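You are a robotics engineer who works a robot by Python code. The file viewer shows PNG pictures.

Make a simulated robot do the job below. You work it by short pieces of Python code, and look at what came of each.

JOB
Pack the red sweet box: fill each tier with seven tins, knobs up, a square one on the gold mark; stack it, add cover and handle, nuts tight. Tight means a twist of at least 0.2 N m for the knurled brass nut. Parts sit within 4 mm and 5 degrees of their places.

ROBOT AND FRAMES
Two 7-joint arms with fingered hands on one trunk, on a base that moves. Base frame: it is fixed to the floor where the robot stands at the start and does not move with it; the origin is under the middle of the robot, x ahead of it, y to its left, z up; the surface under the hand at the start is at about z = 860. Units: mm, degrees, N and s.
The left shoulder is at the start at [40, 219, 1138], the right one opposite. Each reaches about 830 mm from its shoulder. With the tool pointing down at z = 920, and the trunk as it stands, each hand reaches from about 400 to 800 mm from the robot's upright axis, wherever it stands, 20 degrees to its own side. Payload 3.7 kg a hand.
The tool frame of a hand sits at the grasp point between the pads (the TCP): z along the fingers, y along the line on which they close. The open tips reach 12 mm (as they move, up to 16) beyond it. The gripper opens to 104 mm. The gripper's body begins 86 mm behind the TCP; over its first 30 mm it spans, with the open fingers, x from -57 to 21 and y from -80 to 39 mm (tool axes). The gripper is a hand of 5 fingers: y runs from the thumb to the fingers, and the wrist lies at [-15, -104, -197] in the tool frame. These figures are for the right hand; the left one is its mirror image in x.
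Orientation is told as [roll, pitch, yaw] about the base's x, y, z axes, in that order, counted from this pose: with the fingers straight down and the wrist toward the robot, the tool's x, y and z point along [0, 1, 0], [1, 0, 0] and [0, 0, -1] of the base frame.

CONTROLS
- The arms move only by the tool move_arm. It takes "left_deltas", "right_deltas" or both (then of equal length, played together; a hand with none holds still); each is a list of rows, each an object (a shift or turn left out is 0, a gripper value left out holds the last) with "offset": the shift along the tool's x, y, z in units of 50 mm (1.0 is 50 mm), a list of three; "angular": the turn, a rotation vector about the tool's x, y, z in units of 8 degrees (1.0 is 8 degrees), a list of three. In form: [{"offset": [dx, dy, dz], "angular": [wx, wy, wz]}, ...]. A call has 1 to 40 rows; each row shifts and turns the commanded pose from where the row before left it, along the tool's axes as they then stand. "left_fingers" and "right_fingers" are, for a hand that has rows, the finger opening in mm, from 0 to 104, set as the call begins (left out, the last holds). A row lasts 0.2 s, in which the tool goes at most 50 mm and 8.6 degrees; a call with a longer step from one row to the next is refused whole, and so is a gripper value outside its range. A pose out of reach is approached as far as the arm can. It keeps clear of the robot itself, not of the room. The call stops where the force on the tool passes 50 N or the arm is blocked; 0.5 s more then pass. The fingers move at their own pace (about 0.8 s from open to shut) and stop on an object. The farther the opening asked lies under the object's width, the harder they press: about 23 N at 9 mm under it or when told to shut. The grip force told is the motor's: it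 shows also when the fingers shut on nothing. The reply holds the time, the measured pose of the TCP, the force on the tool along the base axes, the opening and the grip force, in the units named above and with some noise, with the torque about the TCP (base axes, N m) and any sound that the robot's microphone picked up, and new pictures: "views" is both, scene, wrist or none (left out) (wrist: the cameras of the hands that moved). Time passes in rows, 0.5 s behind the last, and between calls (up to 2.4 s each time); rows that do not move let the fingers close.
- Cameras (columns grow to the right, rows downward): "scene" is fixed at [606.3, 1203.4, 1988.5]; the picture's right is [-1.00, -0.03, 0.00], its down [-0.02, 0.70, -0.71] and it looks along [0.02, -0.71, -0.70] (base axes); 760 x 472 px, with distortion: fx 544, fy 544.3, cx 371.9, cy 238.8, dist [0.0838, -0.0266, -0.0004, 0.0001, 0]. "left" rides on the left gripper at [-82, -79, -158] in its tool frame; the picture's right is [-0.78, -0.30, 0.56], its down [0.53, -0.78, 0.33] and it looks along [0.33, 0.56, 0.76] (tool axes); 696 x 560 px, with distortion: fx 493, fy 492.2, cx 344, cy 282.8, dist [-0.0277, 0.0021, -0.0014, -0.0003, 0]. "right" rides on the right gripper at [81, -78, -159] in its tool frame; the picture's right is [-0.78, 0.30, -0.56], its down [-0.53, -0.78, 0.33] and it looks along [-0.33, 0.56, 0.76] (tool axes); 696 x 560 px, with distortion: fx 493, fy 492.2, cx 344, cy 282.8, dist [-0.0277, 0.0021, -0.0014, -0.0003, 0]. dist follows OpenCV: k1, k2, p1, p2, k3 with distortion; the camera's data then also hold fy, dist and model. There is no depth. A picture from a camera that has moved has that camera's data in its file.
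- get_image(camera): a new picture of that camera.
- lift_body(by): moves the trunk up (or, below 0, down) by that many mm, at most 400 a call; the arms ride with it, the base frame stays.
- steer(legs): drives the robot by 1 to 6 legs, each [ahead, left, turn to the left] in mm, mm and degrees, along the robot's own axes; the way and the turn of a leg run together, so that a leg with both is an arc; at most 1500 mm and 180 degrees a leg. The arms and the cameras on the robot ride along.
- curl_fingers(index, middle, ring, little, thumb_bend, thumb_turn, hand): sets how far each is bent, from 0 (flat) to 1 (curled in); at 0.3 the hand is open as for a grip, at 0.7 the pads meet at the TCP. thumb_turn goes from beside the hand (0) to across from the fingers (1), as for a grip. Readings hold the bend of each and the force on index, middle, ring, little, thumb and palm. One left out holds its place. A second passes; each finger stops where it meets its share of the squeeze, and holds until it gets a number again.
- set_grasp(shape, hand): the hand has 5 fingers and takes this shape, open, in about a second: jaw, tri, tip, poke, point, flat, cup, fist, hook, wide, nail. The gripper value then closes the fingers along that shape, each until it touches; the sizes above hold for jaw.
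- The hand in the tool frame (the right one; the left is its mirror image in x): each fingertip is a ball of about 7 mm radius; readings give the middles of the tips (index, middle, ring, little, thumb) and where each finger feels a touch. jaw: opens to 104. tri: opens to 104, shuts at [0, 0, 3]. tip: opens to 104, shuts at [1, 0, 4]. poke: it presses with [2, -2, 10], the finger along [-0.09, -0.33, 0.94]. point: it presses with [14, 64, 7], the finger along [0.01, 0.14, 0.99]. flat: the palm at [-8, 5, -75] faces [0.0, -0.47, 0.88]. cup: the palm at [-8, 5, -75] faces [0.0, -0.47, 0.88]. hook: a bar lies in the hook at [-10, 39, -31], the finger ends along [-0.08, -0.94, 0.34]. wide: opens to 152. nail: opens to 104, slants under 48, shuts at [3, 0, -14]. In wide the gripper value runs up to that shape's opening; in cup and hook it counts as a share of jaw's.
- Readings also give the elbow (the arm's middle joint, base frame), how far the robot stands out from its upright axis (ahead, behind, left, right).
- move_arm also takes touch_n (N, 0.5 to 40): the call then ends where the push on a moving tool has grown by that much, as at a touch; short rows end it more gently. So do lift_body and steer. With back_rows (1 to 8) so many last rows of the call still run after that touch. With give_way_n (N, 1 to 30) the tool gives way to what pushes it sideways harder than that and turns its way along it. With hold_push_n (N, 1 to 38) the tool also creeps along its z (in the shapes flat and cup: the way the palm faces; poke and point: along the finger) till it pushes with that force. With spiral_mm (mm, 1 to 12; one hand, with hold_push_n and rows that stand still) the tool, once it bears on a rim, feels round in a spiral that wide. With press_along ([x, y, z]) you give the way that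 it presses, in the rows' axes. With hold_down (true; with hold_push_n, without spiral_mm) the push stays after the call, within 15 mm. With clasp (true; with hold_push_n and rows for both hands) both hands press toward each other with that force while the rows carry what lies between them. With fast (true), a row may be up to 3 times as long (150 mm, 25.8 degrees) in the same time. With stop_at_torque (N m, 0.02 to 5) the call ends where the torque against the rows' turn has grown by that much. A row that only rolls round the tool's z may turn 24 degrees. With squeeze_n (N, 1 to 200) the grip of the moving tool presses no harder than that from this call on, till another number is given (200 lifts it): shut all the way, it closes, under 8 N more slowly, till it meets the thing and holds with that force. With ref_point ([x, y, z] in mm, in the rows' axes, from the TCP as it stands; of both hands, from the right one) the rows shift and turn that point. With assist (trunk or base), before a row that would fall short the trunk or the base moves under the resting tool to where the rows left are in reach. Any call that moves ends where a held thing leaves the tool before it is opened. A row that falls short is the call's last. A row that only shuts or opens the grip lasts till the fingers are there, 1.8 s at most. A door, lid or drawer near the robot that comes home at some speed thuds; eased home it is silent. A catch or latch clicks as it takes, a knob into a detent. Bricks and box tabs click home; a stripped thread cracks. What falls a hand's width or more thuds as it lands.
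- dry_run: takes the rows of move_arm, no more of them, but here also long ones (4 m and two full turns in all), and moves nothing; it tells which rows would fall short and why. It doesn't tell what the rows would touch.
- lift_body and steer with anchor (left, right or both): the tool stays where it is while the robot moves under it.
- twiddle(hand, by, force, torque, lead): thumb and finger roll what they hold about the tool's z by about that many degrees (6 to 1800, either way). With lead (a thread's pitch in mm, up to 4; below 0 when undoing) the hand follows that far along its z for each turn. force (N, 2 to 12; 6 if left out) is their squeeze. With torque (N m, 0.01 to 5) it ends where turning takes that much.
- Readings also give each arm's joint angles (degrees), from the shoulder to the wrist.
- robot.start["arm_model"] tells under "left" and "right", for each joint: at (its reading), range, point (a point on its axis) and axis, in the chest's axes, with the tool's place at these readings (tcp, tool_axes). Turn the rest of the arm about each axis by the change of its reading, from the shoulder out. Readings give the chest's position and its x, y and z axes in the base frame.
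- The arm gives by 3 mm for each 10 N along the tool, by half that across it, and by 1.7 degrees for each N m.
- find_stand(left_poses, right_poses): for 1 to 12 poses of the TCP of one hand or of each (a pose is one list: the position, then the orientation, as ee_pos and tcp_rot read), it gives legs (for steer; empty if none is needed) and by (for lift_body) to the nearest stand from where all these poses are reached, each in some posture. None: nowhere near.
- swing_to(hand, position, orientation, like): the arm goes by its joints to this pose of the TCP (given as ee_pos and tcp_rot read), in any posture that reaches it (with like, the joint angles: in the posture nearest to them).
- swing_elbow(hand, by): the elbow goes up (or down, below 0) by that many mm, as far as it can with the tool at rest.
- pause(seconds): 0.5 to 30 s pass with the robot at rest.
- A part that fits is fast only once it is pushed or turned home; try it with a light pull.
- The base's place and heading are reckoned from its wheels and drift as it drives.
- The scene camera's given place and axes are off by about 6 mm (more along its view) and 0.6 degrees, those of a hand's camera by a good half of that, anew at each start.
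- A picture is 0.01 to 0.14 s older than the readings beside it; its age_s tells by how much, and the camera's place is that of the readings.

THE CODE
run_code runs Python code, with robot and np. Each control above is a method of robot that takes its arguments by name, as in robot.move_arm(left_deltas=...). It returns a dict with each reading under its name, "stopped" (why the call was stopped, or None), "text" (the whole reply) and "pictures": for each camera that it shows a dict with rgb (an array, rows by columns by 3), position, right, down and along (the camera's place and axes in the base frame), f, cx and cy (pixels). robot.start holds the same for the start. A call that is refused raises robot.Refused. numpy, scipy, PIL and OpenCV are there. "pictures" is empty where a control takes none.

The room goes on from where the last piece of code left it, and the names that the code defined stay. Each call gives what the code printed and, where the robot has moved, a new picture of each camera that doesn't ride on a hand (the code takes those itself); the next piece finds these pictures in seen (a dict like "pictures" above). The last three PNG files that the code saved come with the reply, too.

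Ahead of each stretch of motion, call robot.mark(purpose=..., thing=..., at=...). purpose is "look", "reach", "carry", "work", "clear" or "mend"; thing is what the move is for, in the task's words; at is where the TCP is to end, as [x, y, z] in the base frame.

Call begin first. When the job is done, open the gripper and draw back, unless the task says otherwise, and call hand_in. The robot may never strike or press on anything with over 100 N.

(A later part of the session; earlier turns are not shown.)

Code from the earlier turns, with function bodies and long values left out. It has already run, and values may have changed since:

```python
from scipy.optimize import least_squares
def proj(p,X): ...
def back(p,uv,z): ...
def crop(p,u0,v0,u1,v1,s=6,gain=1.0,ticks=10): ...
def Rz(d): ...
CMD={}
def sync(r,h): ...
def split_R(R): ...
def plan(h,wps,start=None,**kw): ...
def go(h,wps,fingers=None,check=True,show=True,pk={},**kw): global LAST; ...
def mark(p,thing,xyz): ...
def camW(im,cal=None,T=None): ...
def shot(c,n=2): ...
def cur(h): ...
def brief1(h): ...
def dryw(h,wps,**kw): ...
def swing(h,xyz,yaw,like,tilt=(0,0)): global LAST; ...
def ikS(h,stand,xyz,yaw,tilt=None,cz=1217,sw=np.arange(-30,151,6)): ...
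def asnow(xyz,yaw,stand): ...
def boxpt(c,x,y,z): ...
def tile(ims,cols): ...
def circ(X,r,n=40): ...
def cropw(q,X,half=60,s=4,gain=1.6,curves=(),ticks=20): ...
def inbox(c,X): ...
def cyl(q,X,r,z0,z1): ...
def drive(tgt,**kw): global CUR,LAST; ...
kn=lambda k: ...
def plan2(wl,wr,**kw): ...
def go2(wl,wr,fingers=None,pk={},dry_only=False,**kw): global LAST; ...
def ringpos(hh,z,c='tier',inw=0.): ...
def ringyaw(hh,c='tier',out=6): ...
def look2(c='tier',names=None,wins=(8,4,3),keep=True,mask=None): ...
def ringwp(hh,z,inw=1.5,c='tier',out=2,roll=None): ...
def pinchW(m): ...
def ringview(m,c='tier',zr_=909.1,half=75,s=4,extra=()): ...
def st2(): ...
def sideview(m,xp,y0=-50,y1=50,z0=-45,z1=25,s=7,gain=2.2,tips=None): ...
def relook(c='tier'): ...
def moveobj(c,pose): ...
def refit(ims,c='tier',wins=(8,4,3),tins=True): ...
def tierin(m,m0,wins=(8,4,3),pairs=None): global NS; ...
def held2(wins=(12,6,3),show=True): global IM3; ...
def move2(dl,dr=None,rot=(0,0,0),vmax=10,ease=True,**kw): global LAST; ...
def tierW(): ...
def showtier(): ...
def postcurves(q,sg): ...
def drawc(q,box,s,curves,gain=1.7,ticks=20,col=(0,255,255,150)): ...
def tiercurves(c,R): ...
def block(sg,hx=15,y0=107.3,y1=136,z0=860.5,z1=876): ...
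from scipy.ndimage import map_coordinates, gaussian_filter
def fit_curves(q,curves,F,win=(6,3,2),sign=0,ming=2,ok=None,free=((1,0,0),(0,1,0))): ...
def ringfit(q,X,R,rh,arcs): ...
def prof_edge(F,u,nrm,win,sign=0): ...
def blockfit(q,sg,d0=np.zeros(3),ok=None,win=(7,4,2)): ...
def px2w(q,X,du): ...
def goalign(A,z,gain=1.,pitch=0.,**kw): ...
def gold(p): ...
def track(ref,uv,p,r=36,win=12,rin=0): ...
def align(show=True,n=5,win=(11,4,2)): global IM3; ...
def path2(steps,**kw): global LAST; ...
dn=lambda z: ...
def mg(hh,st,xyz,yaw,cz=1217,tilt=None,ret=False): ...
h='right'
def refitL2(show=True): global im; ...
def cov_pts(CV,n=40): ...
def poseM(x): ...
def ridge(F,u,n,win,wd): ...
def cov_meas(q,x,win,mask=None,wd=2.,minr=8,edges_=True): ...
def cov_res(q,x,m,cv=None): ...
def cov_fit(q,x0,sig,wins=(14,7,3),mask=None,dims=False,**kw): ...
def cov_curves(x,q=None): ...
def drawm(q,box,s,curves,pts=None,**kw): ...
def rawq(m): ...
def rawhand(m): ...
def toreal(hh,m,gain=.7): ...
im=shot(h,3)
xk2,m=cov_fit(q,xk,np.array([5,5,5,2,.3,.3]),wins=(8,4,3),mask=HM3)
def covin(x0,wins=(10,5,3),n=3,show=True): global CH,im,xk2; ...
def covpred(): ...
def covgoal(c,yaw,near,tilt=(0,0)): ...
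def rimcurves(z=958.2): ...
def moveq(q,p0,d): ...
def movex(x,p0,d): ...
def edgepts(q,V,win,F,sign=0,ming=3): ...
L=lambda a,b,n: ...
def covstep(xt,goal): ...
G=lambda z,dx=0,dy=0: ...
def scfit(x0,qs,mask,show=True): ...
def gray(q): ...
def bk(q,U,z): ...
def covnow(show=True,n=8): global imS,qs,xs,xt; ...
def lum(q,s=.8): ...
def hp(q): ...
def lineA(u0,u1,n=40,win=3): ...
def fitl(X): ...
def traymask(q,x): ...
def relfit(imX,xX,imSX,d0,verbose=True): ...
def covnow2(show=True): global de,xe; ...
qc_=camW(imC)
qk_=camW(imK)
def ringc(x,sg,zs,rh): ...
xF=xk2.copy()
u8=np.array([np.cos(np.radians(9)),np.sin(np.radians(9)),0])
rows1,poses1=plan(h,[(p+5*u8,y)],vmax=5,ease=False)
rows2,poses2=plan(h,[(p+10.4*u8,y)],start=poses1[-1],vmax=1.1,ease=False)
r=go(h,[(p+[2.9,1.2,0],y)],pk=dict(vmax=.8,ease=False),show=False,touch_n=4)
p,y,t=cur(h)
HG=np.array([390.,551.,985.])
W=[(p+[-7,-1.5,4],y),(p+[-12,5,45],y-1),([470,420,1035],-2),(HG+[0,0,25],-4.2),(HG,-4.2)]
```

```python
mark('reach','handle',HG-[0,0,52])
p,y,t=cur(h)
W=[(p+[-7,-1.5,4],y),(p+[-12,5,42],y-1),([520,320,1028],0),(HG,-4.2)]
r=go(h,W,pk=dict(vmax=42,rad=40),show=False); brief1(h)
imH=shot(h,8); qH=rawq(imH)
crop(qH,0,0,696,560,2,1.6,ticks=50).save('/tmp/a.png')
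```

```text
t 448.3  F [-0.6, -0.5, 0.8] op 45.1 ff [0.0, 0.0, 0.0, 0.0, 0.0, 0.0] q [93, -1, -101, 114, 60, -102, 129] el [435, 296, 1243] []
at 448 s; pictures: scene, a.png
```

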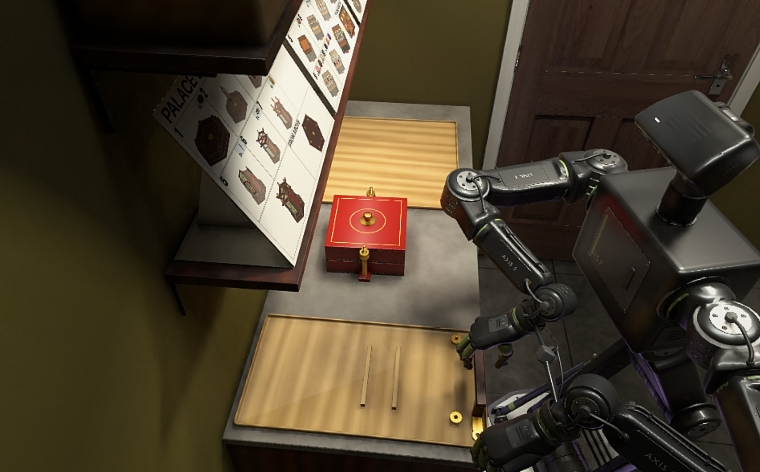

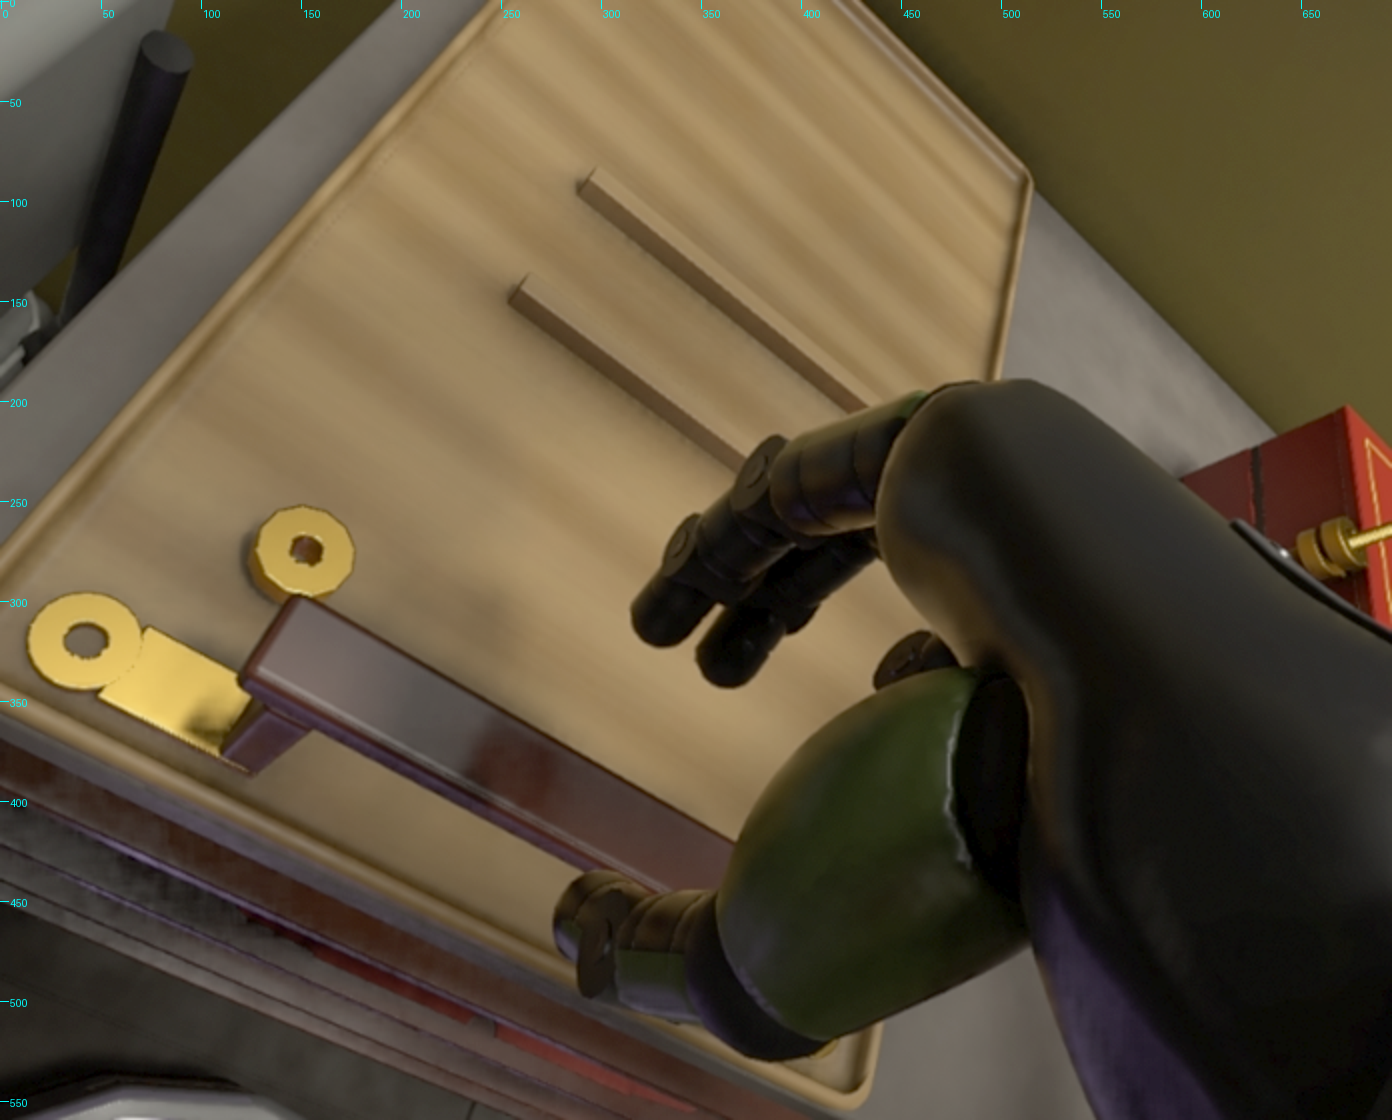

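```python
imSH=shot('scene',12); qsH=camW(imSH)
tile([crop(qH,0,240,200,400,6,1.6,ticks=10)],1).save('/tmp/a.png')
tile([crop(qk_,190,0,330,180,6,1.8,ticks=10),crop(qc_,0,0,140,130,6,1.8,ticks=10)],2).save('/tmp/b.png')
print(back(qH,np.array([[42.5,319.5]]),868.9).round(1),back(qH,np.array([[152.3,274.]]),876.9).round(1),back(qH,np.array([[146,297.],[157,298],[121,335],[368,420]]),939).round(1))
```

```text
[[399.1 653.4 868.9]] [[444.4 618.7 876.9]] [[405.3 619.9 939. ]
 [407.1 615.9 939. ]
 [386.4 621.4 939. ]
 [398.6 499.8 939. ]]
at 448 s; pictures: a.png, b.png
```

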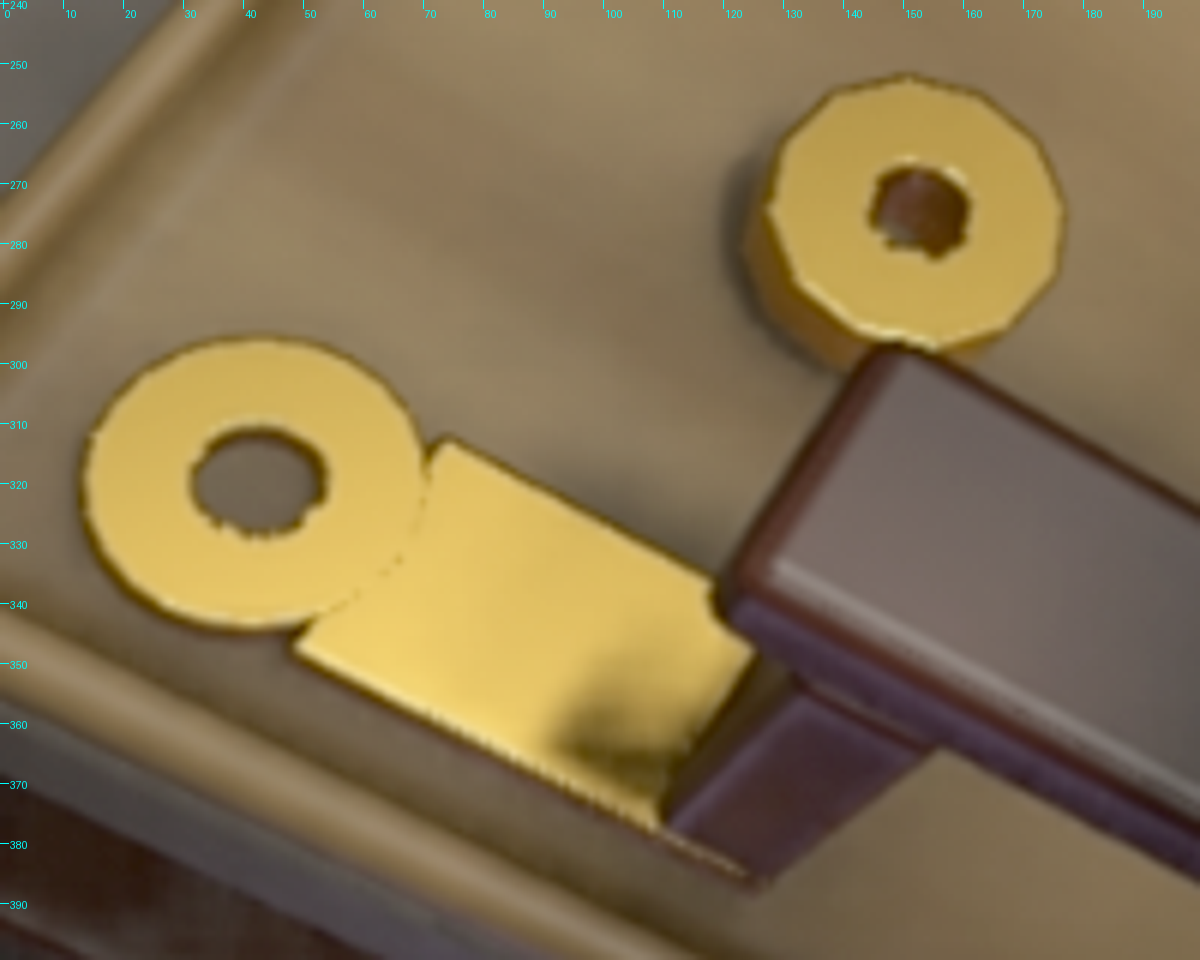

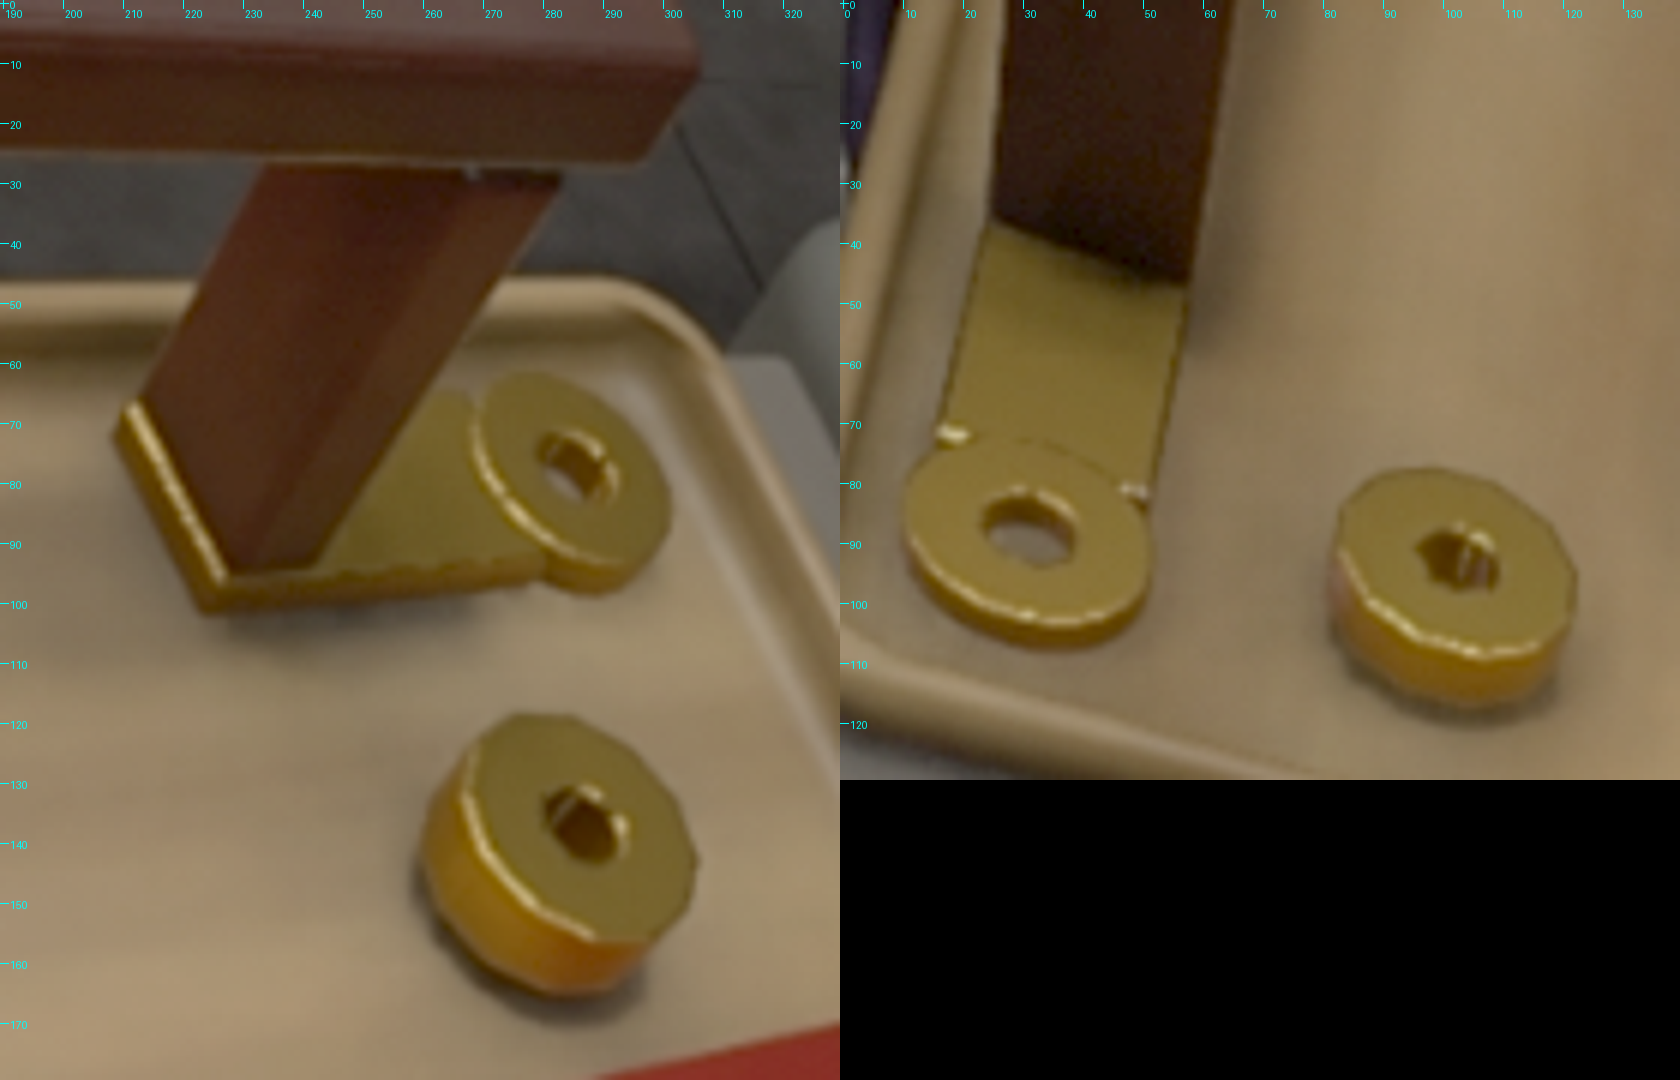

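```python
HD=dict(ye=122.7,ro=13.5,rh=5.3,fw=10.,y0=74.5,y1=112.,bw=10.,bl=90.,H=70.5,th=12.,ft=4.)
def hd_curves(x,full=True):
    R,c=poseM(x); d=HD; out=[]
    for sg in(1,-1):
        out+=[circ((0,sg*d['ye'],0),d['ro']),circ((0,sg*d['ye'],0),d['rh'])]
        if full: out+=[np.linspace([s*d['fw'],sg*d['y0'],0],[s*d['fw'],sg*d['y1'],0],10) for s in(1,-1)]+[np.linspace([s*d['fw'],sg*yy,0],[s*d['fw'],sg*yy,d['H']-d['th']],6) for s in(1,-1) for yy in(d['y0'],d['y0']+10)]
    if full:
        for z in(d['H'],d['H']-d['th']):
            V=np.array([[d['bw'],d['bl'],z],[d['bw'],-d['bl'],z],[-d['bw'],-d['bl'],z],[-d['bw'],d['bl'],z],[d['bw'],d['bl'],z]]); out+=[np.linspace(V[i],V[i+1],20) for i in range(4)]
    return [V@R.T+c for V in out]
EL=back(qH,np.array([[42.3,319.7]]),868.9)[0]; xh=np.r_[EL-Rz(-4.2)@[0,122.7,0],-4.2,0,0]; print(xh)
ELk=back(qk_,np.array([[285.2,77.3]]),868.9)[0]; print(ELk); xhk=np.r_[ELk-Rz(-4.2)@[0,122.7,0],-4.2,0,0]
drawc(qH,(0,240,440,560),3,hd_curves(xh),ticks=20,gain=1.6).save('/tmp/a.png')
drawc(qk_,(100,0,330,120),6,hd_curves(xhk),ticks=20,gain=1.9).save('/tmp/b.png')
p,R=rawhand(imH); print(p,split_R(R),cur(h))
```

```text
[389.96768181 531.07027149 868.9         -4.2          0.
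   0.        ]
[397.96352393 654.46826002 868.9       ]
[389.70331903 549.91632662 985.21948761] (np.float64(-4.066236677696947), array([0.11758704, 0.37737012, 0.        ])) (array([390., 551., 985.]), np.float64(-4.199999999999999), array([0., 0., 0.]))
at 448 s; pictures: a.png, b.png
```

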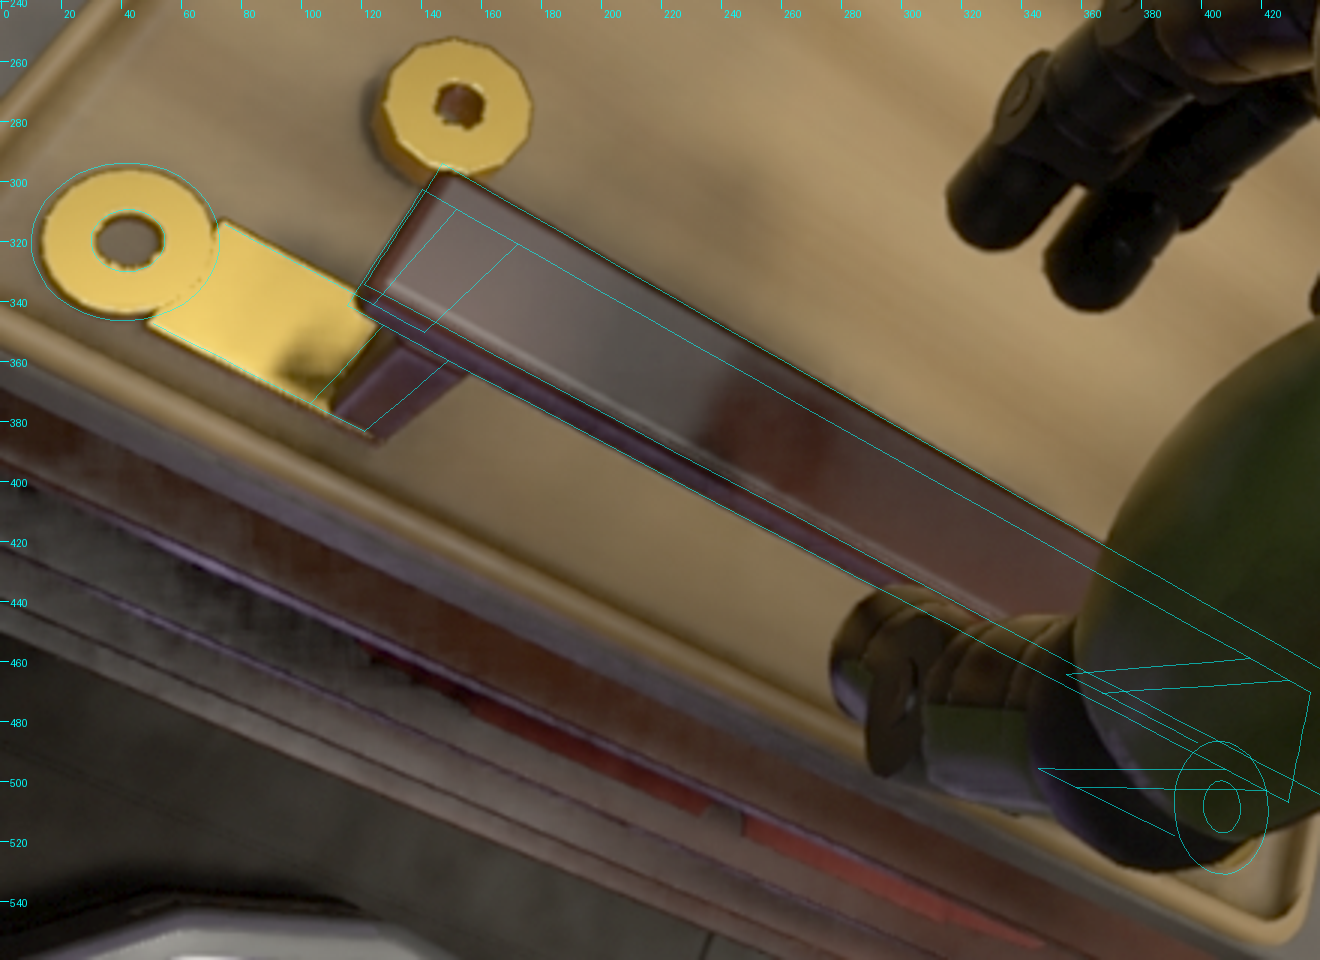

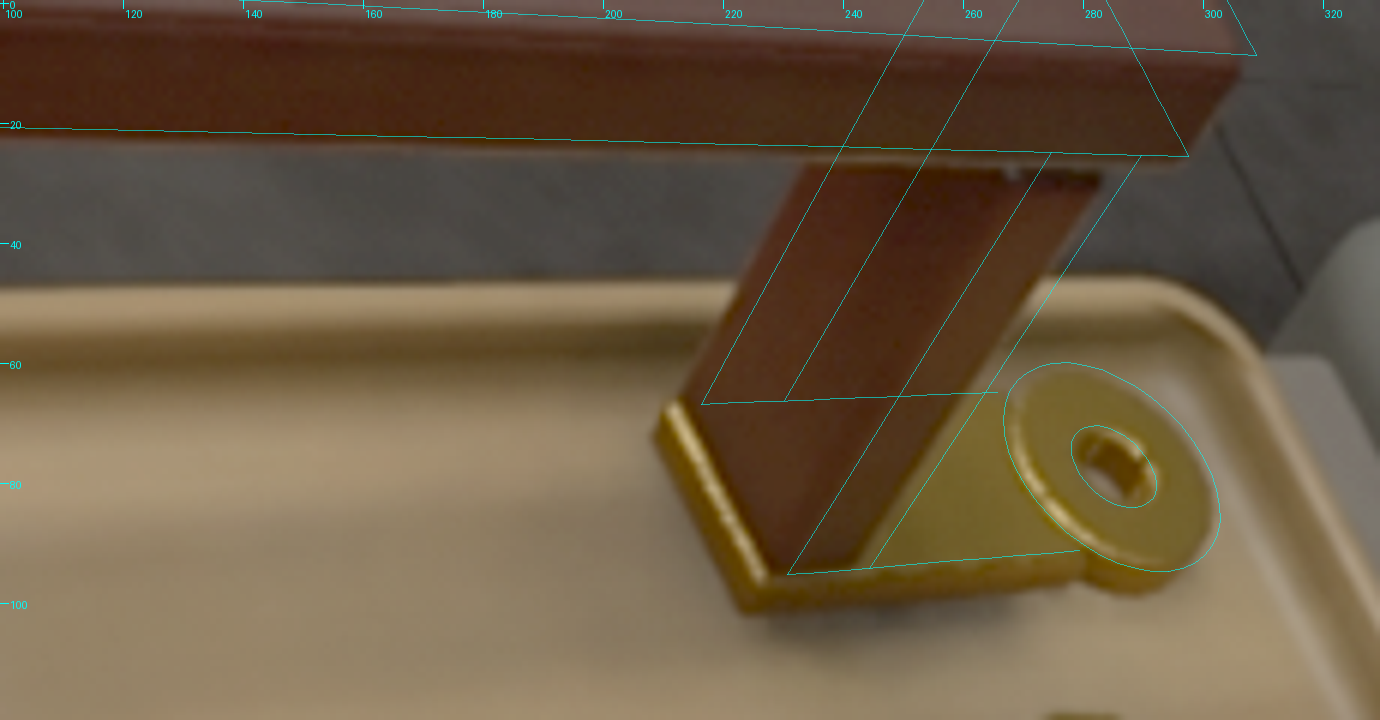

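```python
HD.update(ro=12.55,rh=4.85,y0=72.,H=69.5,bl=89.5,bw=10.)
p,y,t=cur(h)
r=go(h,[(p+[1.8,1.1,-30],-4.5),(p+[1.8,1.1,-50],-4.5)],pk=dict(vmax=18),fingers=40,show=False); brief1(h)
im=shot(h,4); q=rawq(im); print(rawhand(im)[0]); EL=back(q,proj(q,EL[None]),868.9)[0]
drawc(q,(0,200,560,560),2,hd_curves(xh),ticks=20,gain=1.6).save('/tmp/a.png')
```

```text
t 449.6  F [0.0, 0.4, 0.5] op 40.0 ff [0.0, 0.1, 0.0, 0.1, 0.0, 0.0] q [87, -2, -106, 111, 53, -100, 131] el [437, 296, 1205] []
[391.90186497 550.05305384 932.49362471]
at 450 s; pictures: scene, a.png
```

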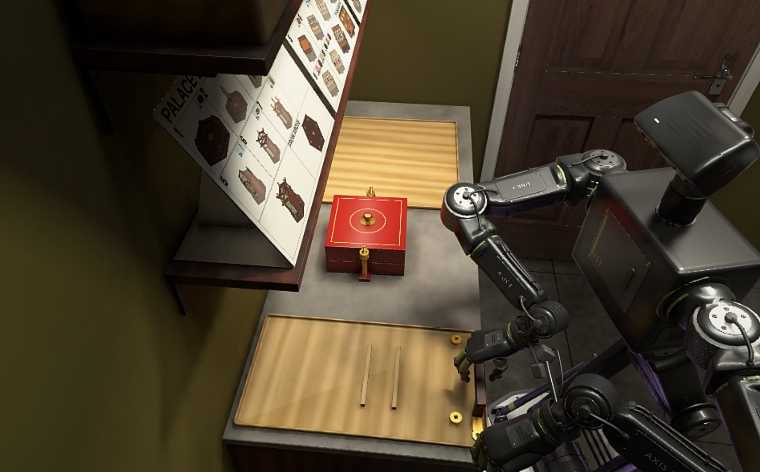

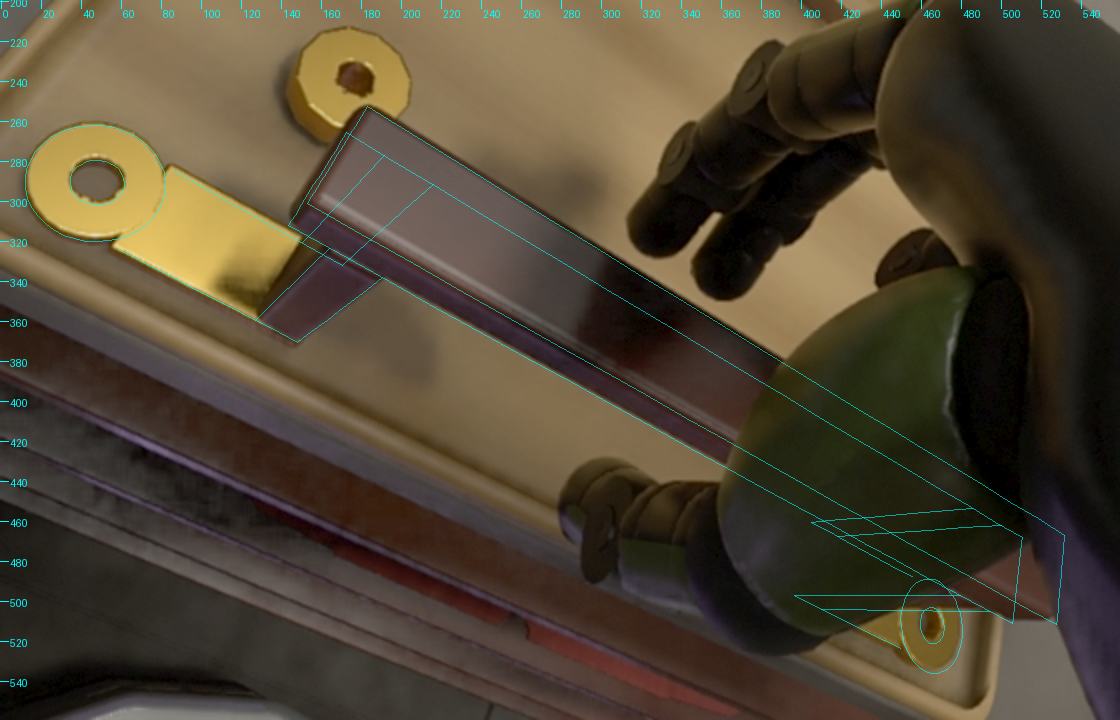

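```python
imH2=im
p,y,t=cur(h); rows,poses=plan(h,[(p+[0,0,3.0],y)],vmax=3,ease=False)
r=robot.move_arm(right_deltas=rows+[{}]*4,right_fingers=2,squeeze_n=13); LAST=r; CMD[h]=poses[-1]; brief1(h); print(LAST['right_fingertips'],LAST.get('right_touch'),LAST['right_moment'],LAST.get('right_mean force'))
im=shot(h,6); q=rawq(im); print(rawhand(im)[0])
drawc(q,(0,200,560,560),2,hd_curves(xh),ticks=20,gain=1.6).save('/tmp/a.png')
```

```text
t 451.2  F [0.4, -0.2, 0.3] op 16.8 ff [4.0, 4.3, 0.0, 0.0, 8.0, 0.1] q [87, -1, -106, 111, 54, -101, 130] el [433, 296, 1207] []
[[9.2, 15.1, 3.7], [-8.4, 14.5, 3.8], [-25.2, -7.9, -57.0], [-35.4, -7.9, -64.1], [0.2, -16.9, 2.9]] [[8.9, 10.0, 5.0], [-7.1, 10.2, 3.5], None, None, [-0.3, -12.0, 3.1]] [0.01, 0.0, 0.03] [0.13, -0.22, 0.57]
[393.64855855 549.22588364 936.51694239]
at 451 s; pictures: scene, a.png
```

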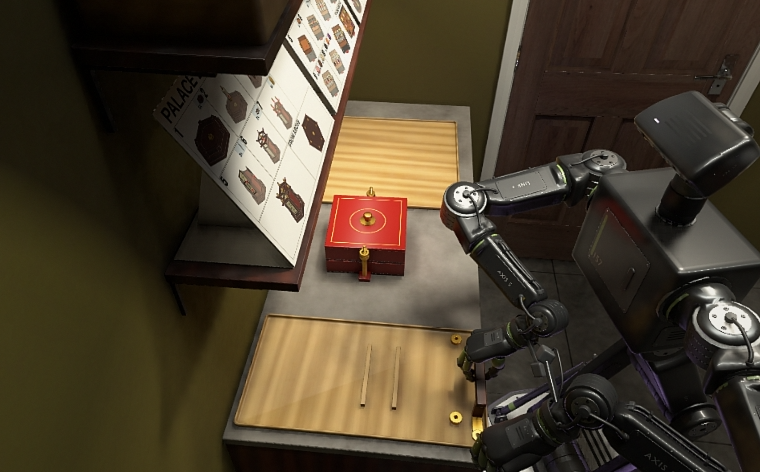

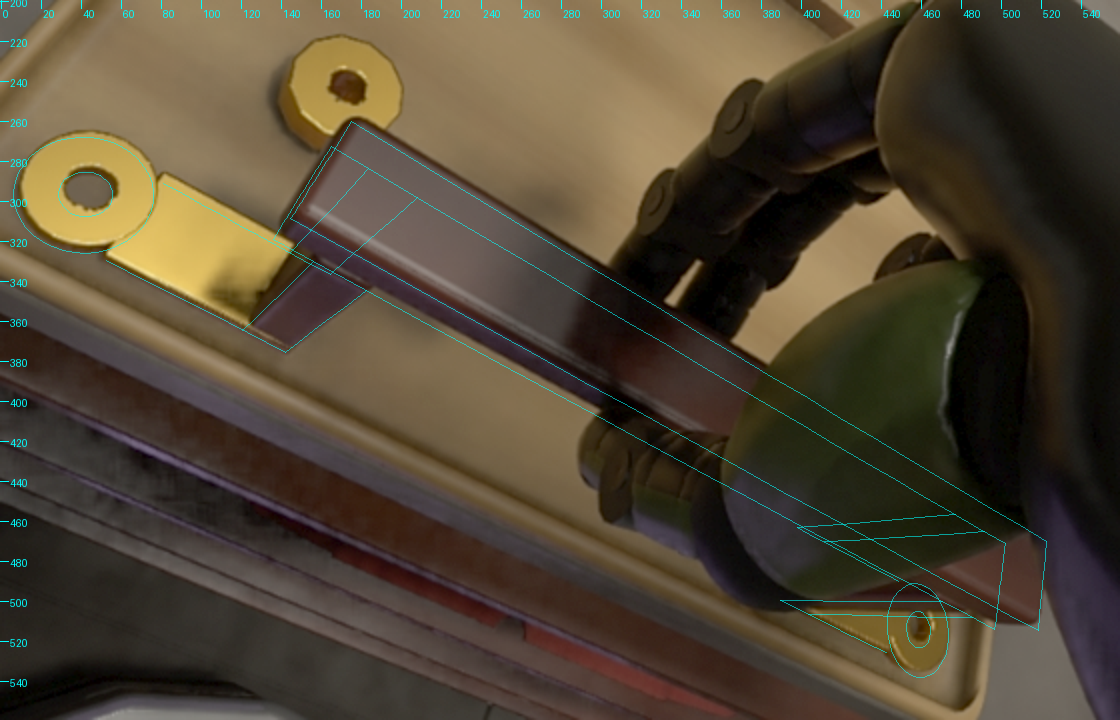

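```python
mark('carry','handle',[650,104.8,1036])
p,y,t=cur(h)
r=go(h,[(p+[0,0,32],y)],pk=dict(vmax=12),show=False); brief1(h); print(LAST['right_fingertips'],LAST.get('right_touch'),LAST['right_moment'])
def hd_pts():
    d=HD; P=[];T=[];K=[]
    def add(V,k):
        t=np.gradient(V,axis=0); P.append(V); T.append(t/np.linalg.norm(t,axis=1,keepdims=True)); K.append(np.full(len(V),k))
    arc=lambda c,r,a0,a1,n:np.c_[c[0]+r*np.cos(np.radians(np.linspace(a0,a1,n))),c[1]+r*np.sin(np.radians(np.linspace(a0,a1,n))),np.full(n,c[2])]
    add(arc((0,d['ye'],0),d['ro'],-25,150,24),0); add(arc((0,d['ye'],0),d['rh'],0,345,24),1)
    add(arc((0,-d['ye'],0),d['ro'],175,275,12),2)
    add(np.linspace([d['fw'],93,0],[d['fw'],110,0],8),3); add(np.linspace([-d['fw'],86,-1.5],[-d['fw'],110,-1.5],8),4)
    add(np.linspace([d['bw']-.5,84,d['H']-.5],[d['bw']-.5,42,d['H']-.5],12),5); add(np.linspace([-d['bw']+.5,66,d['H']-d['th']+.5],[-d['bw']+.5,42,d['H']-d['th']+.5],10),6)
    add(np.linspace([-d['fw'],d['y0'],4],[-d['fw'],d['y0'],52],10),7); add(np.linspace([7,d['bl']-.3,d['H']-2],[-7,d['bl']-.3,d['H']-2],6),8)
    add(np.linspace([-d['fw'],-88,-3.5],[-d['fw'],-108,-3.5],8),9)
    return np.concatenate(P),np.concatenate(T),np.concatenate(K)
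HOFF=np.zeros(len(hd_pts()[0]))
def hd_meas(q,x,w):
    P,T,K=hd_pts(); R,c=poseM(x); u=proj(q,P@R.T+c); t=proj(q,(P+T*.5)@R.T+c)-u; t/=np.linalg.norm(t,axis=1,keepdims=True); n=np.c_[-t[:,1],t[:,0]]
    F=gaussian_filter(np.sqrt(q['rgb'].astype(float))*16,(.6,.6,0)); o,g,k=prof_edge(F,u,n,w); k&=(g>2.5)&(u[:,0]>3)&(u[:,1]<556)
    return dict(i=np.where(k)[0],u=(u+o[:,None]*n)[k],n=n[k],K=K[k])
def hd_res(q,x,m):
    R,c=poseM(x); return ((proj(q,hd_pts()[0][m['i']]@R.T+c)-m['u'])*m['n']).sum(1)+HOFF[m['i']]
def hd_fit(q,x0,sig=(5,5,3,3,3,3),wins=(8,4,2.5),v=True):
    x=np.array(x0,float)
    for w in wins:
        m=hd_meas(q,x,w); f=lambda z:np.r_[(lambda r:np.sign(r)*np.sqrt(4*np.log1p(r*r/4)))(hd_res(q,z,m)/.5),(z-x0)/sig]; x=least_squares(f,x).x
    r=hd_res(q,x,m)
    if v: print('  handle',x.round(2),'by part',[(int((m['K']==k).sum()),round(float(np.median(r[m['K']==k])),1)) for k in np.unique(m['K'])])
    return x,m
q2=rawq(imH2); xh2,m2=hd_fit(q2,xh,sig=(3,3,1,1,.15,.15),wins=(4,2.5,2.5))
drawm(q2,(0,200,560,560),2,hd_curves(xh2,False),m2['u'],ticks=20,gain=1.6).save('/tmp/a.png')
im=shot(h,6); q=rawq(im); xh3,m3=hd_fit(q,xh2+[0,0,32,0,0,0])
drawm(q,(0,200,560,560),2,hd_curves(xh3),m3['u'],ticks=20,gain=1.6).save('/tmp/b.png')
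```

```text
t 452.5  F [0.3, 0.0, -0.5] op 15.7 ff [6.2, 6.6, 0.0, 0.0, 12.6, 0.1] q [90, -1, -101, 113, 57, -103, 129] el [433, 293, 1222] []
[[7.6, 14.8, 3.7], [-9.0, 14.3, 3.6], [-25.0, -5.6, -64.2], [-37.2, -5.9, -70.2], [0.4, -17.9, 3.2]] [[7.8, 10.8, 3.9], [-8.8, 9.4, 3.7], None, None, [0.3, -12.3, 3.1]] [0.03, -0.02, 0.01]
  handle [390.63 530.9  868.58  -4.01   0.36  -0.58] by part [(24, 0.5), (23, -0.0), (11, 0.0), (8, -0.9), (8, 0.1), (3, 1.9), (10, -0.4), (10, -0.0), (5, 0.2), (3, 0.1)]
  handle [386.36 532.98 909.86  -4.83   0.32  -1.49] by part [(19, 0.5), (19, -0.2), (8, 0.1), (8, -0.1), (7, 1.1), (9, -0.6), (10, -0.1), (4, -0.1), (1, 4.3)]
at 452 s; pictures: scene, a.png, b.png
```

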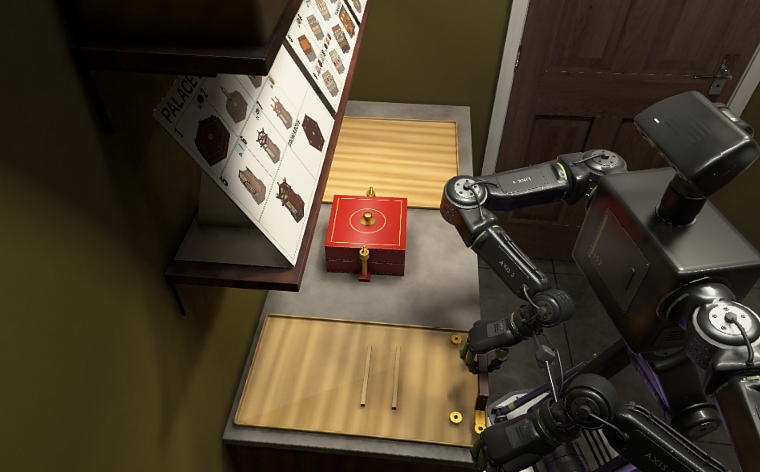

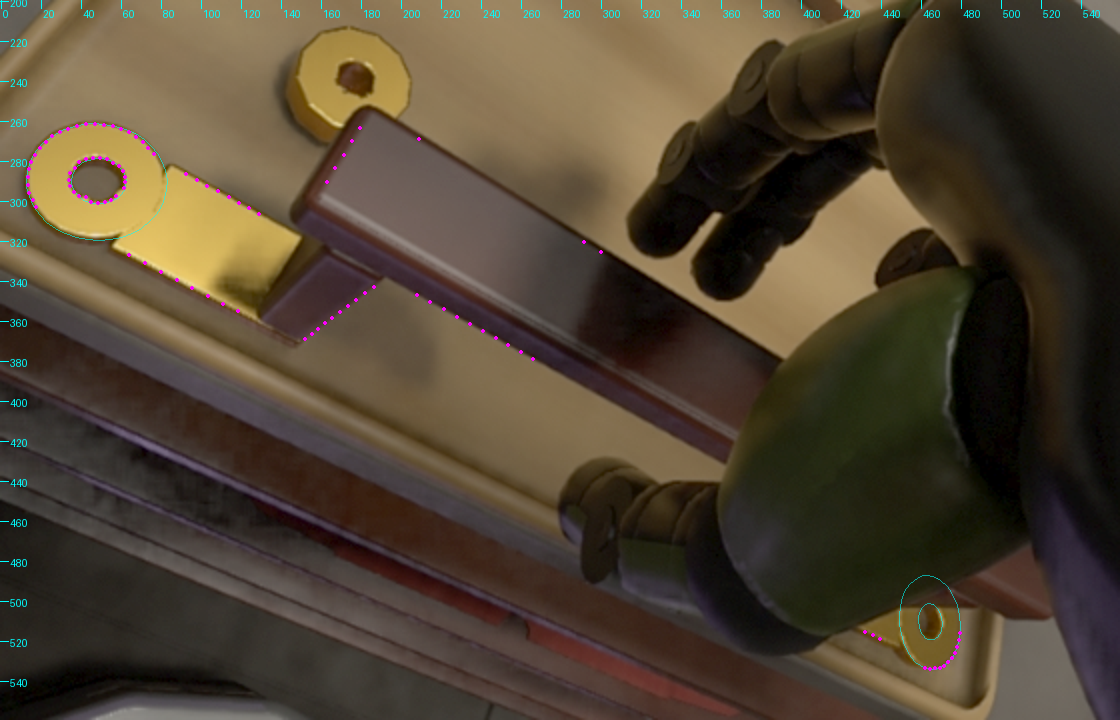

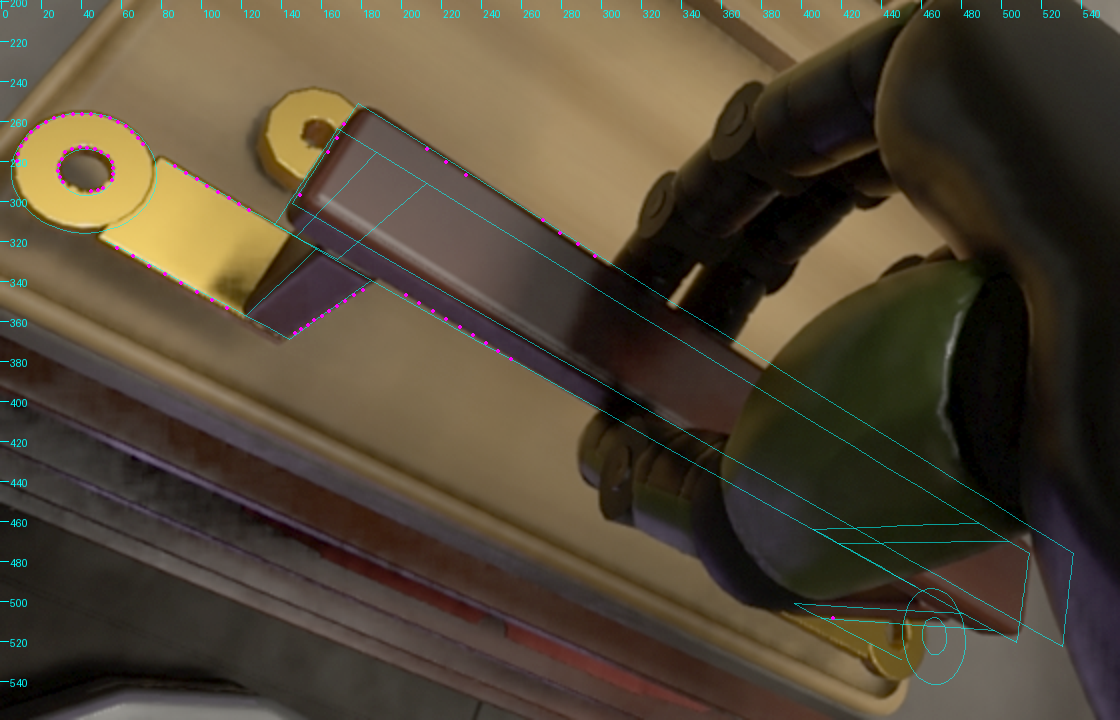

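```python
def hd_best(q,x0,txs=(0,1.5,3,4.5,6),v=True):
    best=None
    for tx in txs:
        R,c=poseM(x0); piv=c+R@[0,20,63.5]; x=x0+[0,0,0,0,tx,0]; R2,_=poseM(x); x[:3]=piv-R2@[0,20,63.5]
        x,m=hd_fit(q,x,v=False); r=hd_res(q,x,m); sc=(abs(r)<1).sum()+2*((abs(r)<1)&np.isin(m['K'],(2,9))).sum()
        if best is None or sc>best[0]: best=(sc,x,m)
    return hd_fit(q,best[1],wins=(3,2.5),v=v)
p,R=rawhand(im); print(p)
xh3,m3=hd_best(q,xh2+[0,0,p[2]-936.5,0,0,0])
drawm(q,(0,200,560,560),2,hd_curves(xh3),m3['u'],ticks=20,gain=1.6).save('/tmp/b.png')
```

```text
[390.38282233 549.50947323 969.13943706]
  handle [386.73 533.53 901.02  -5.3    2.95   1.51] by part [(24, 0.5), (22, 0.0), (12, 0.6), (8, -1.1), (8, 0.1), (12, 0.1), (1, 1.9), (10, -0.7), (6, -0.4), (7, -0.6)]
at 452 s; pictures: b.png
```

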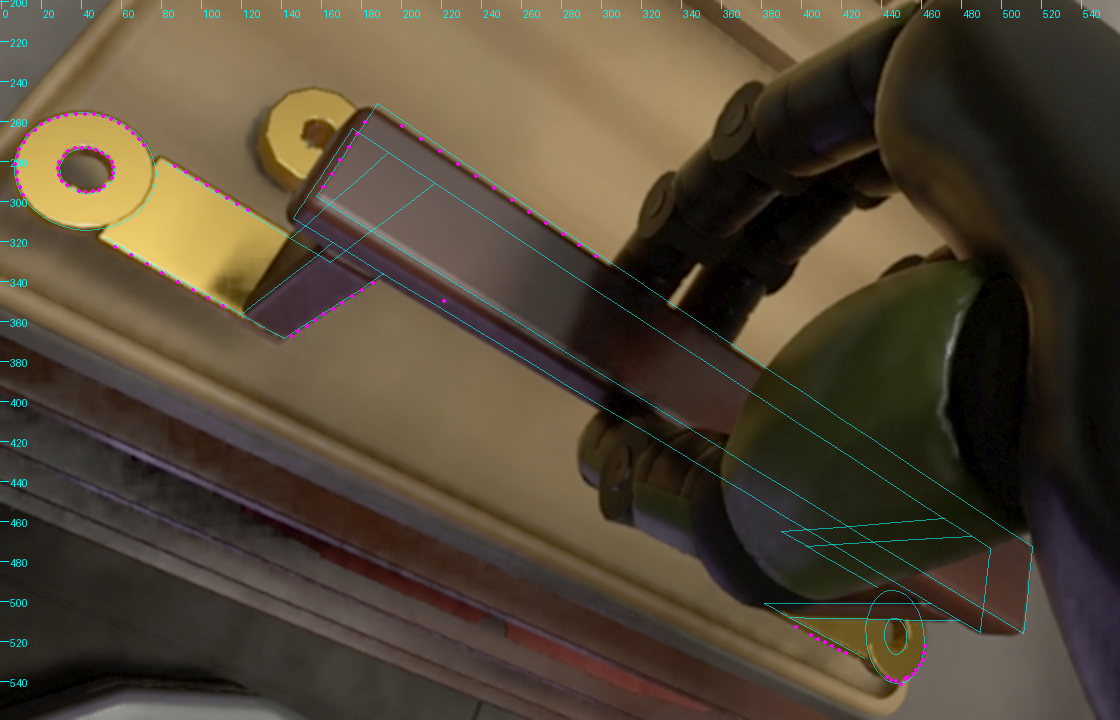

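```python
def hd_pts():
    d=HD; P=[];T=[];K=[]
    def add(V,k):
        t=np.gradient(V,axis=0); P.append(V); T.append(t/np.linalg.norm(t,axis=1,keepdims=True)); K.append(np.full(len(V),k))
    arc=lambda c,r,a0,a1,n:np.c_[c[0]+r*np.cos(np.radians(np.linspace(a0,a1,n))),c[1]+r*np.sin(np.radians(np.linspace(a0,a1,n))),np.full(n,c[2])]
    add(arc((0,d['ye'],0),d['ro'],-25,150,24),0); add(arc((0,d['ye'],0),d['rh'],0,345,24),1)
    add(arc((0,-d['ye'],0),d['ro'],190,275,12),2)
    add(np.linspace([d['fw'],96,0],[d['fw'],110,0],8),3); add(np.linspace([-d['fw'],86,-1.],[-d['fw'],110,-1.],8),4)
    add(np.linspace([d['bw']-.5,84,d['H']-.5],[d['bw']-.5,42,d['H']-.5],12),5); add(np.linspace([-d['bw']+.5,66,d['H']-d['th']+.5],[-d['bw']+.5,42,d['H']-d['th']+.5],10),6)
    add(np.linspace([-d['fw'],d['y0'],4],[-d['fw'],d['y0'],48],10),7); add(np.linspace([7,d['bl'],d['H']-3],[-7,d['bl'],d['H']-3],6),8)
    add(np.linspace([-d['fw'],-88,-3.5],[-d['fw'],-108,-3.5],8),9); add(np.linspace([-d['bw']+.5,-72,d['H']-d['th']+.5],[-d['bw']+.5,-87,d['H']-d['th']+.5],6),10)
    return np.concatenate(P),np.concatenate(T),np.concatenate(K)
def hd_meas(q,x,w):
    P,T,K=hd_pts(); R,c=poseM(x); u=proj(q,P@R.T+c); t=proj(q,(P+T*.5)@R.T+c)-u; t/=np.linalg.norm(t,axis=1,keepdims=True); n=np.c_[-t[:,1],t[:,0]]; u=u+HOFF[:,None]*n
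    F=gaussian_filter(np.sqrt(q['rgb'].astype(float))*16,(.6,.6,0)); o,g,k=prof_edge(F,u,n,w); k&=(g>2.5)&(u[:,0]>3)&(u[:,1]<556)
    return dict(i=np.where(k)[0],u=(u+o[:,None]*n)[k],n=n[k],K=K[k])
HOFF=np.zeros(len(hd_pts()[0])); x=np.r_[xh2[:2],868.9,xh2[3],0,0]
for it in range(3):
    m=hd_meas(q2,x,4); e=m['K']<3
    s=least_squares(lambda z:hd_res(q2,x+[z[0],z[1],z[3],z[2],0,0],m)[e]/.5,np.zeros(4),loss='soft_l1'); x=x+[s.x[0],s.x[1],s.x[3],s.x[2],0,0]
print(x.round(2)); r=hd_res(q2,x,m); KK=hd_pts()[2]
for k in np.unique(m['K']): print(k,np.round(r[m['K']==k],1)); HOFF[KK==k]=-np.median(r[m['K']==k])
drawm(q2,(0,200,560,560),2,hd_curves(x,False),m['u'],ticks=20,gain=1.6).save('/tmp/a.png')
xh2,m2=hd_fit(q2,x,wins=(3,2.5))
xh3,m3=hd_fit(q,xh3,wins=(6,4,2.5,2.5))
drawm(q,(0,200,560,560),2,hd_curves(xh3),m3['u'],ticks=20,gain=1.6).save('/tmp/b.png')
```

```text
[390.91 531.19 867.98  -4.11   0.     0.  ]
0 [ 1.1  1.1  0.9  0.7  0.6  0.5  0.3  0.1  0.2 -0.1  0.2  0.2  0.2  0.1
  0.5  0.5  0.7  0.6  0.7  0.8  0.8  0.7  1.1  0.9]
1 [ 0.1 -0.2 -0.4 -0.5 -0.7 -0.8 -0.5 -1.  -1.  -0.9 -0.5 -0.1  1.4  0.2
  0.3  0.3  0.3  0.9  1.5  0.2  0.2 -0.  -0.2 -0.1]
2 [ 0.6 -0.1  0.1 -0.1 -0.1 -0.  -0.3 -0.3 -0.  -0.  -0.1 -0.1]
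3 [-1.1 -1.  -1.1 -1.1 -0.9 -0.9 -0.9 -0.8]
4 [0.5 0.6 0.5 0.9 0.8 0.8 0.8 0.7]
5 [3.2 3.2 3.2]
6 [-2.2 -2.2 -2.  -2.  -2.1 -2.1 -2.1 -2.  -2.  -2. ]
7 [-2.  -1.8 -1.7 -2.  -1.9 -1.9 -2.  -2.1 -2.2 -2.3]
8 [-3.4]
9 [-2.3 -2.6 -0.   0.1 -0. ]
10 [-1.8 -2.  -1.9 -2. ]
  handle [390.89 531.3  868.14  -4.11   0.01  -0.04] by part [(24, 0.3), (24, 0.0), (12, 0.0), (8, 0.1), (8, 0.1), (9, 0.2), (10, -0.0), (10, -0.2), (6, -0.2), (3, 0.0), (5, -0.0)]
  handle [387.28 533.88 900.42  -5.34   2.49   0.47] by part [(24, 0.1), (24, 0.1), (12, 0.1), (8, 0.0), (8, 0.0), (12, 0.0), (10, -0.2), (10, -0.2), (4, -0.0), (8, -1.5), (5, 0.8)]
at 452 s; pictures: a.png, b.png
```

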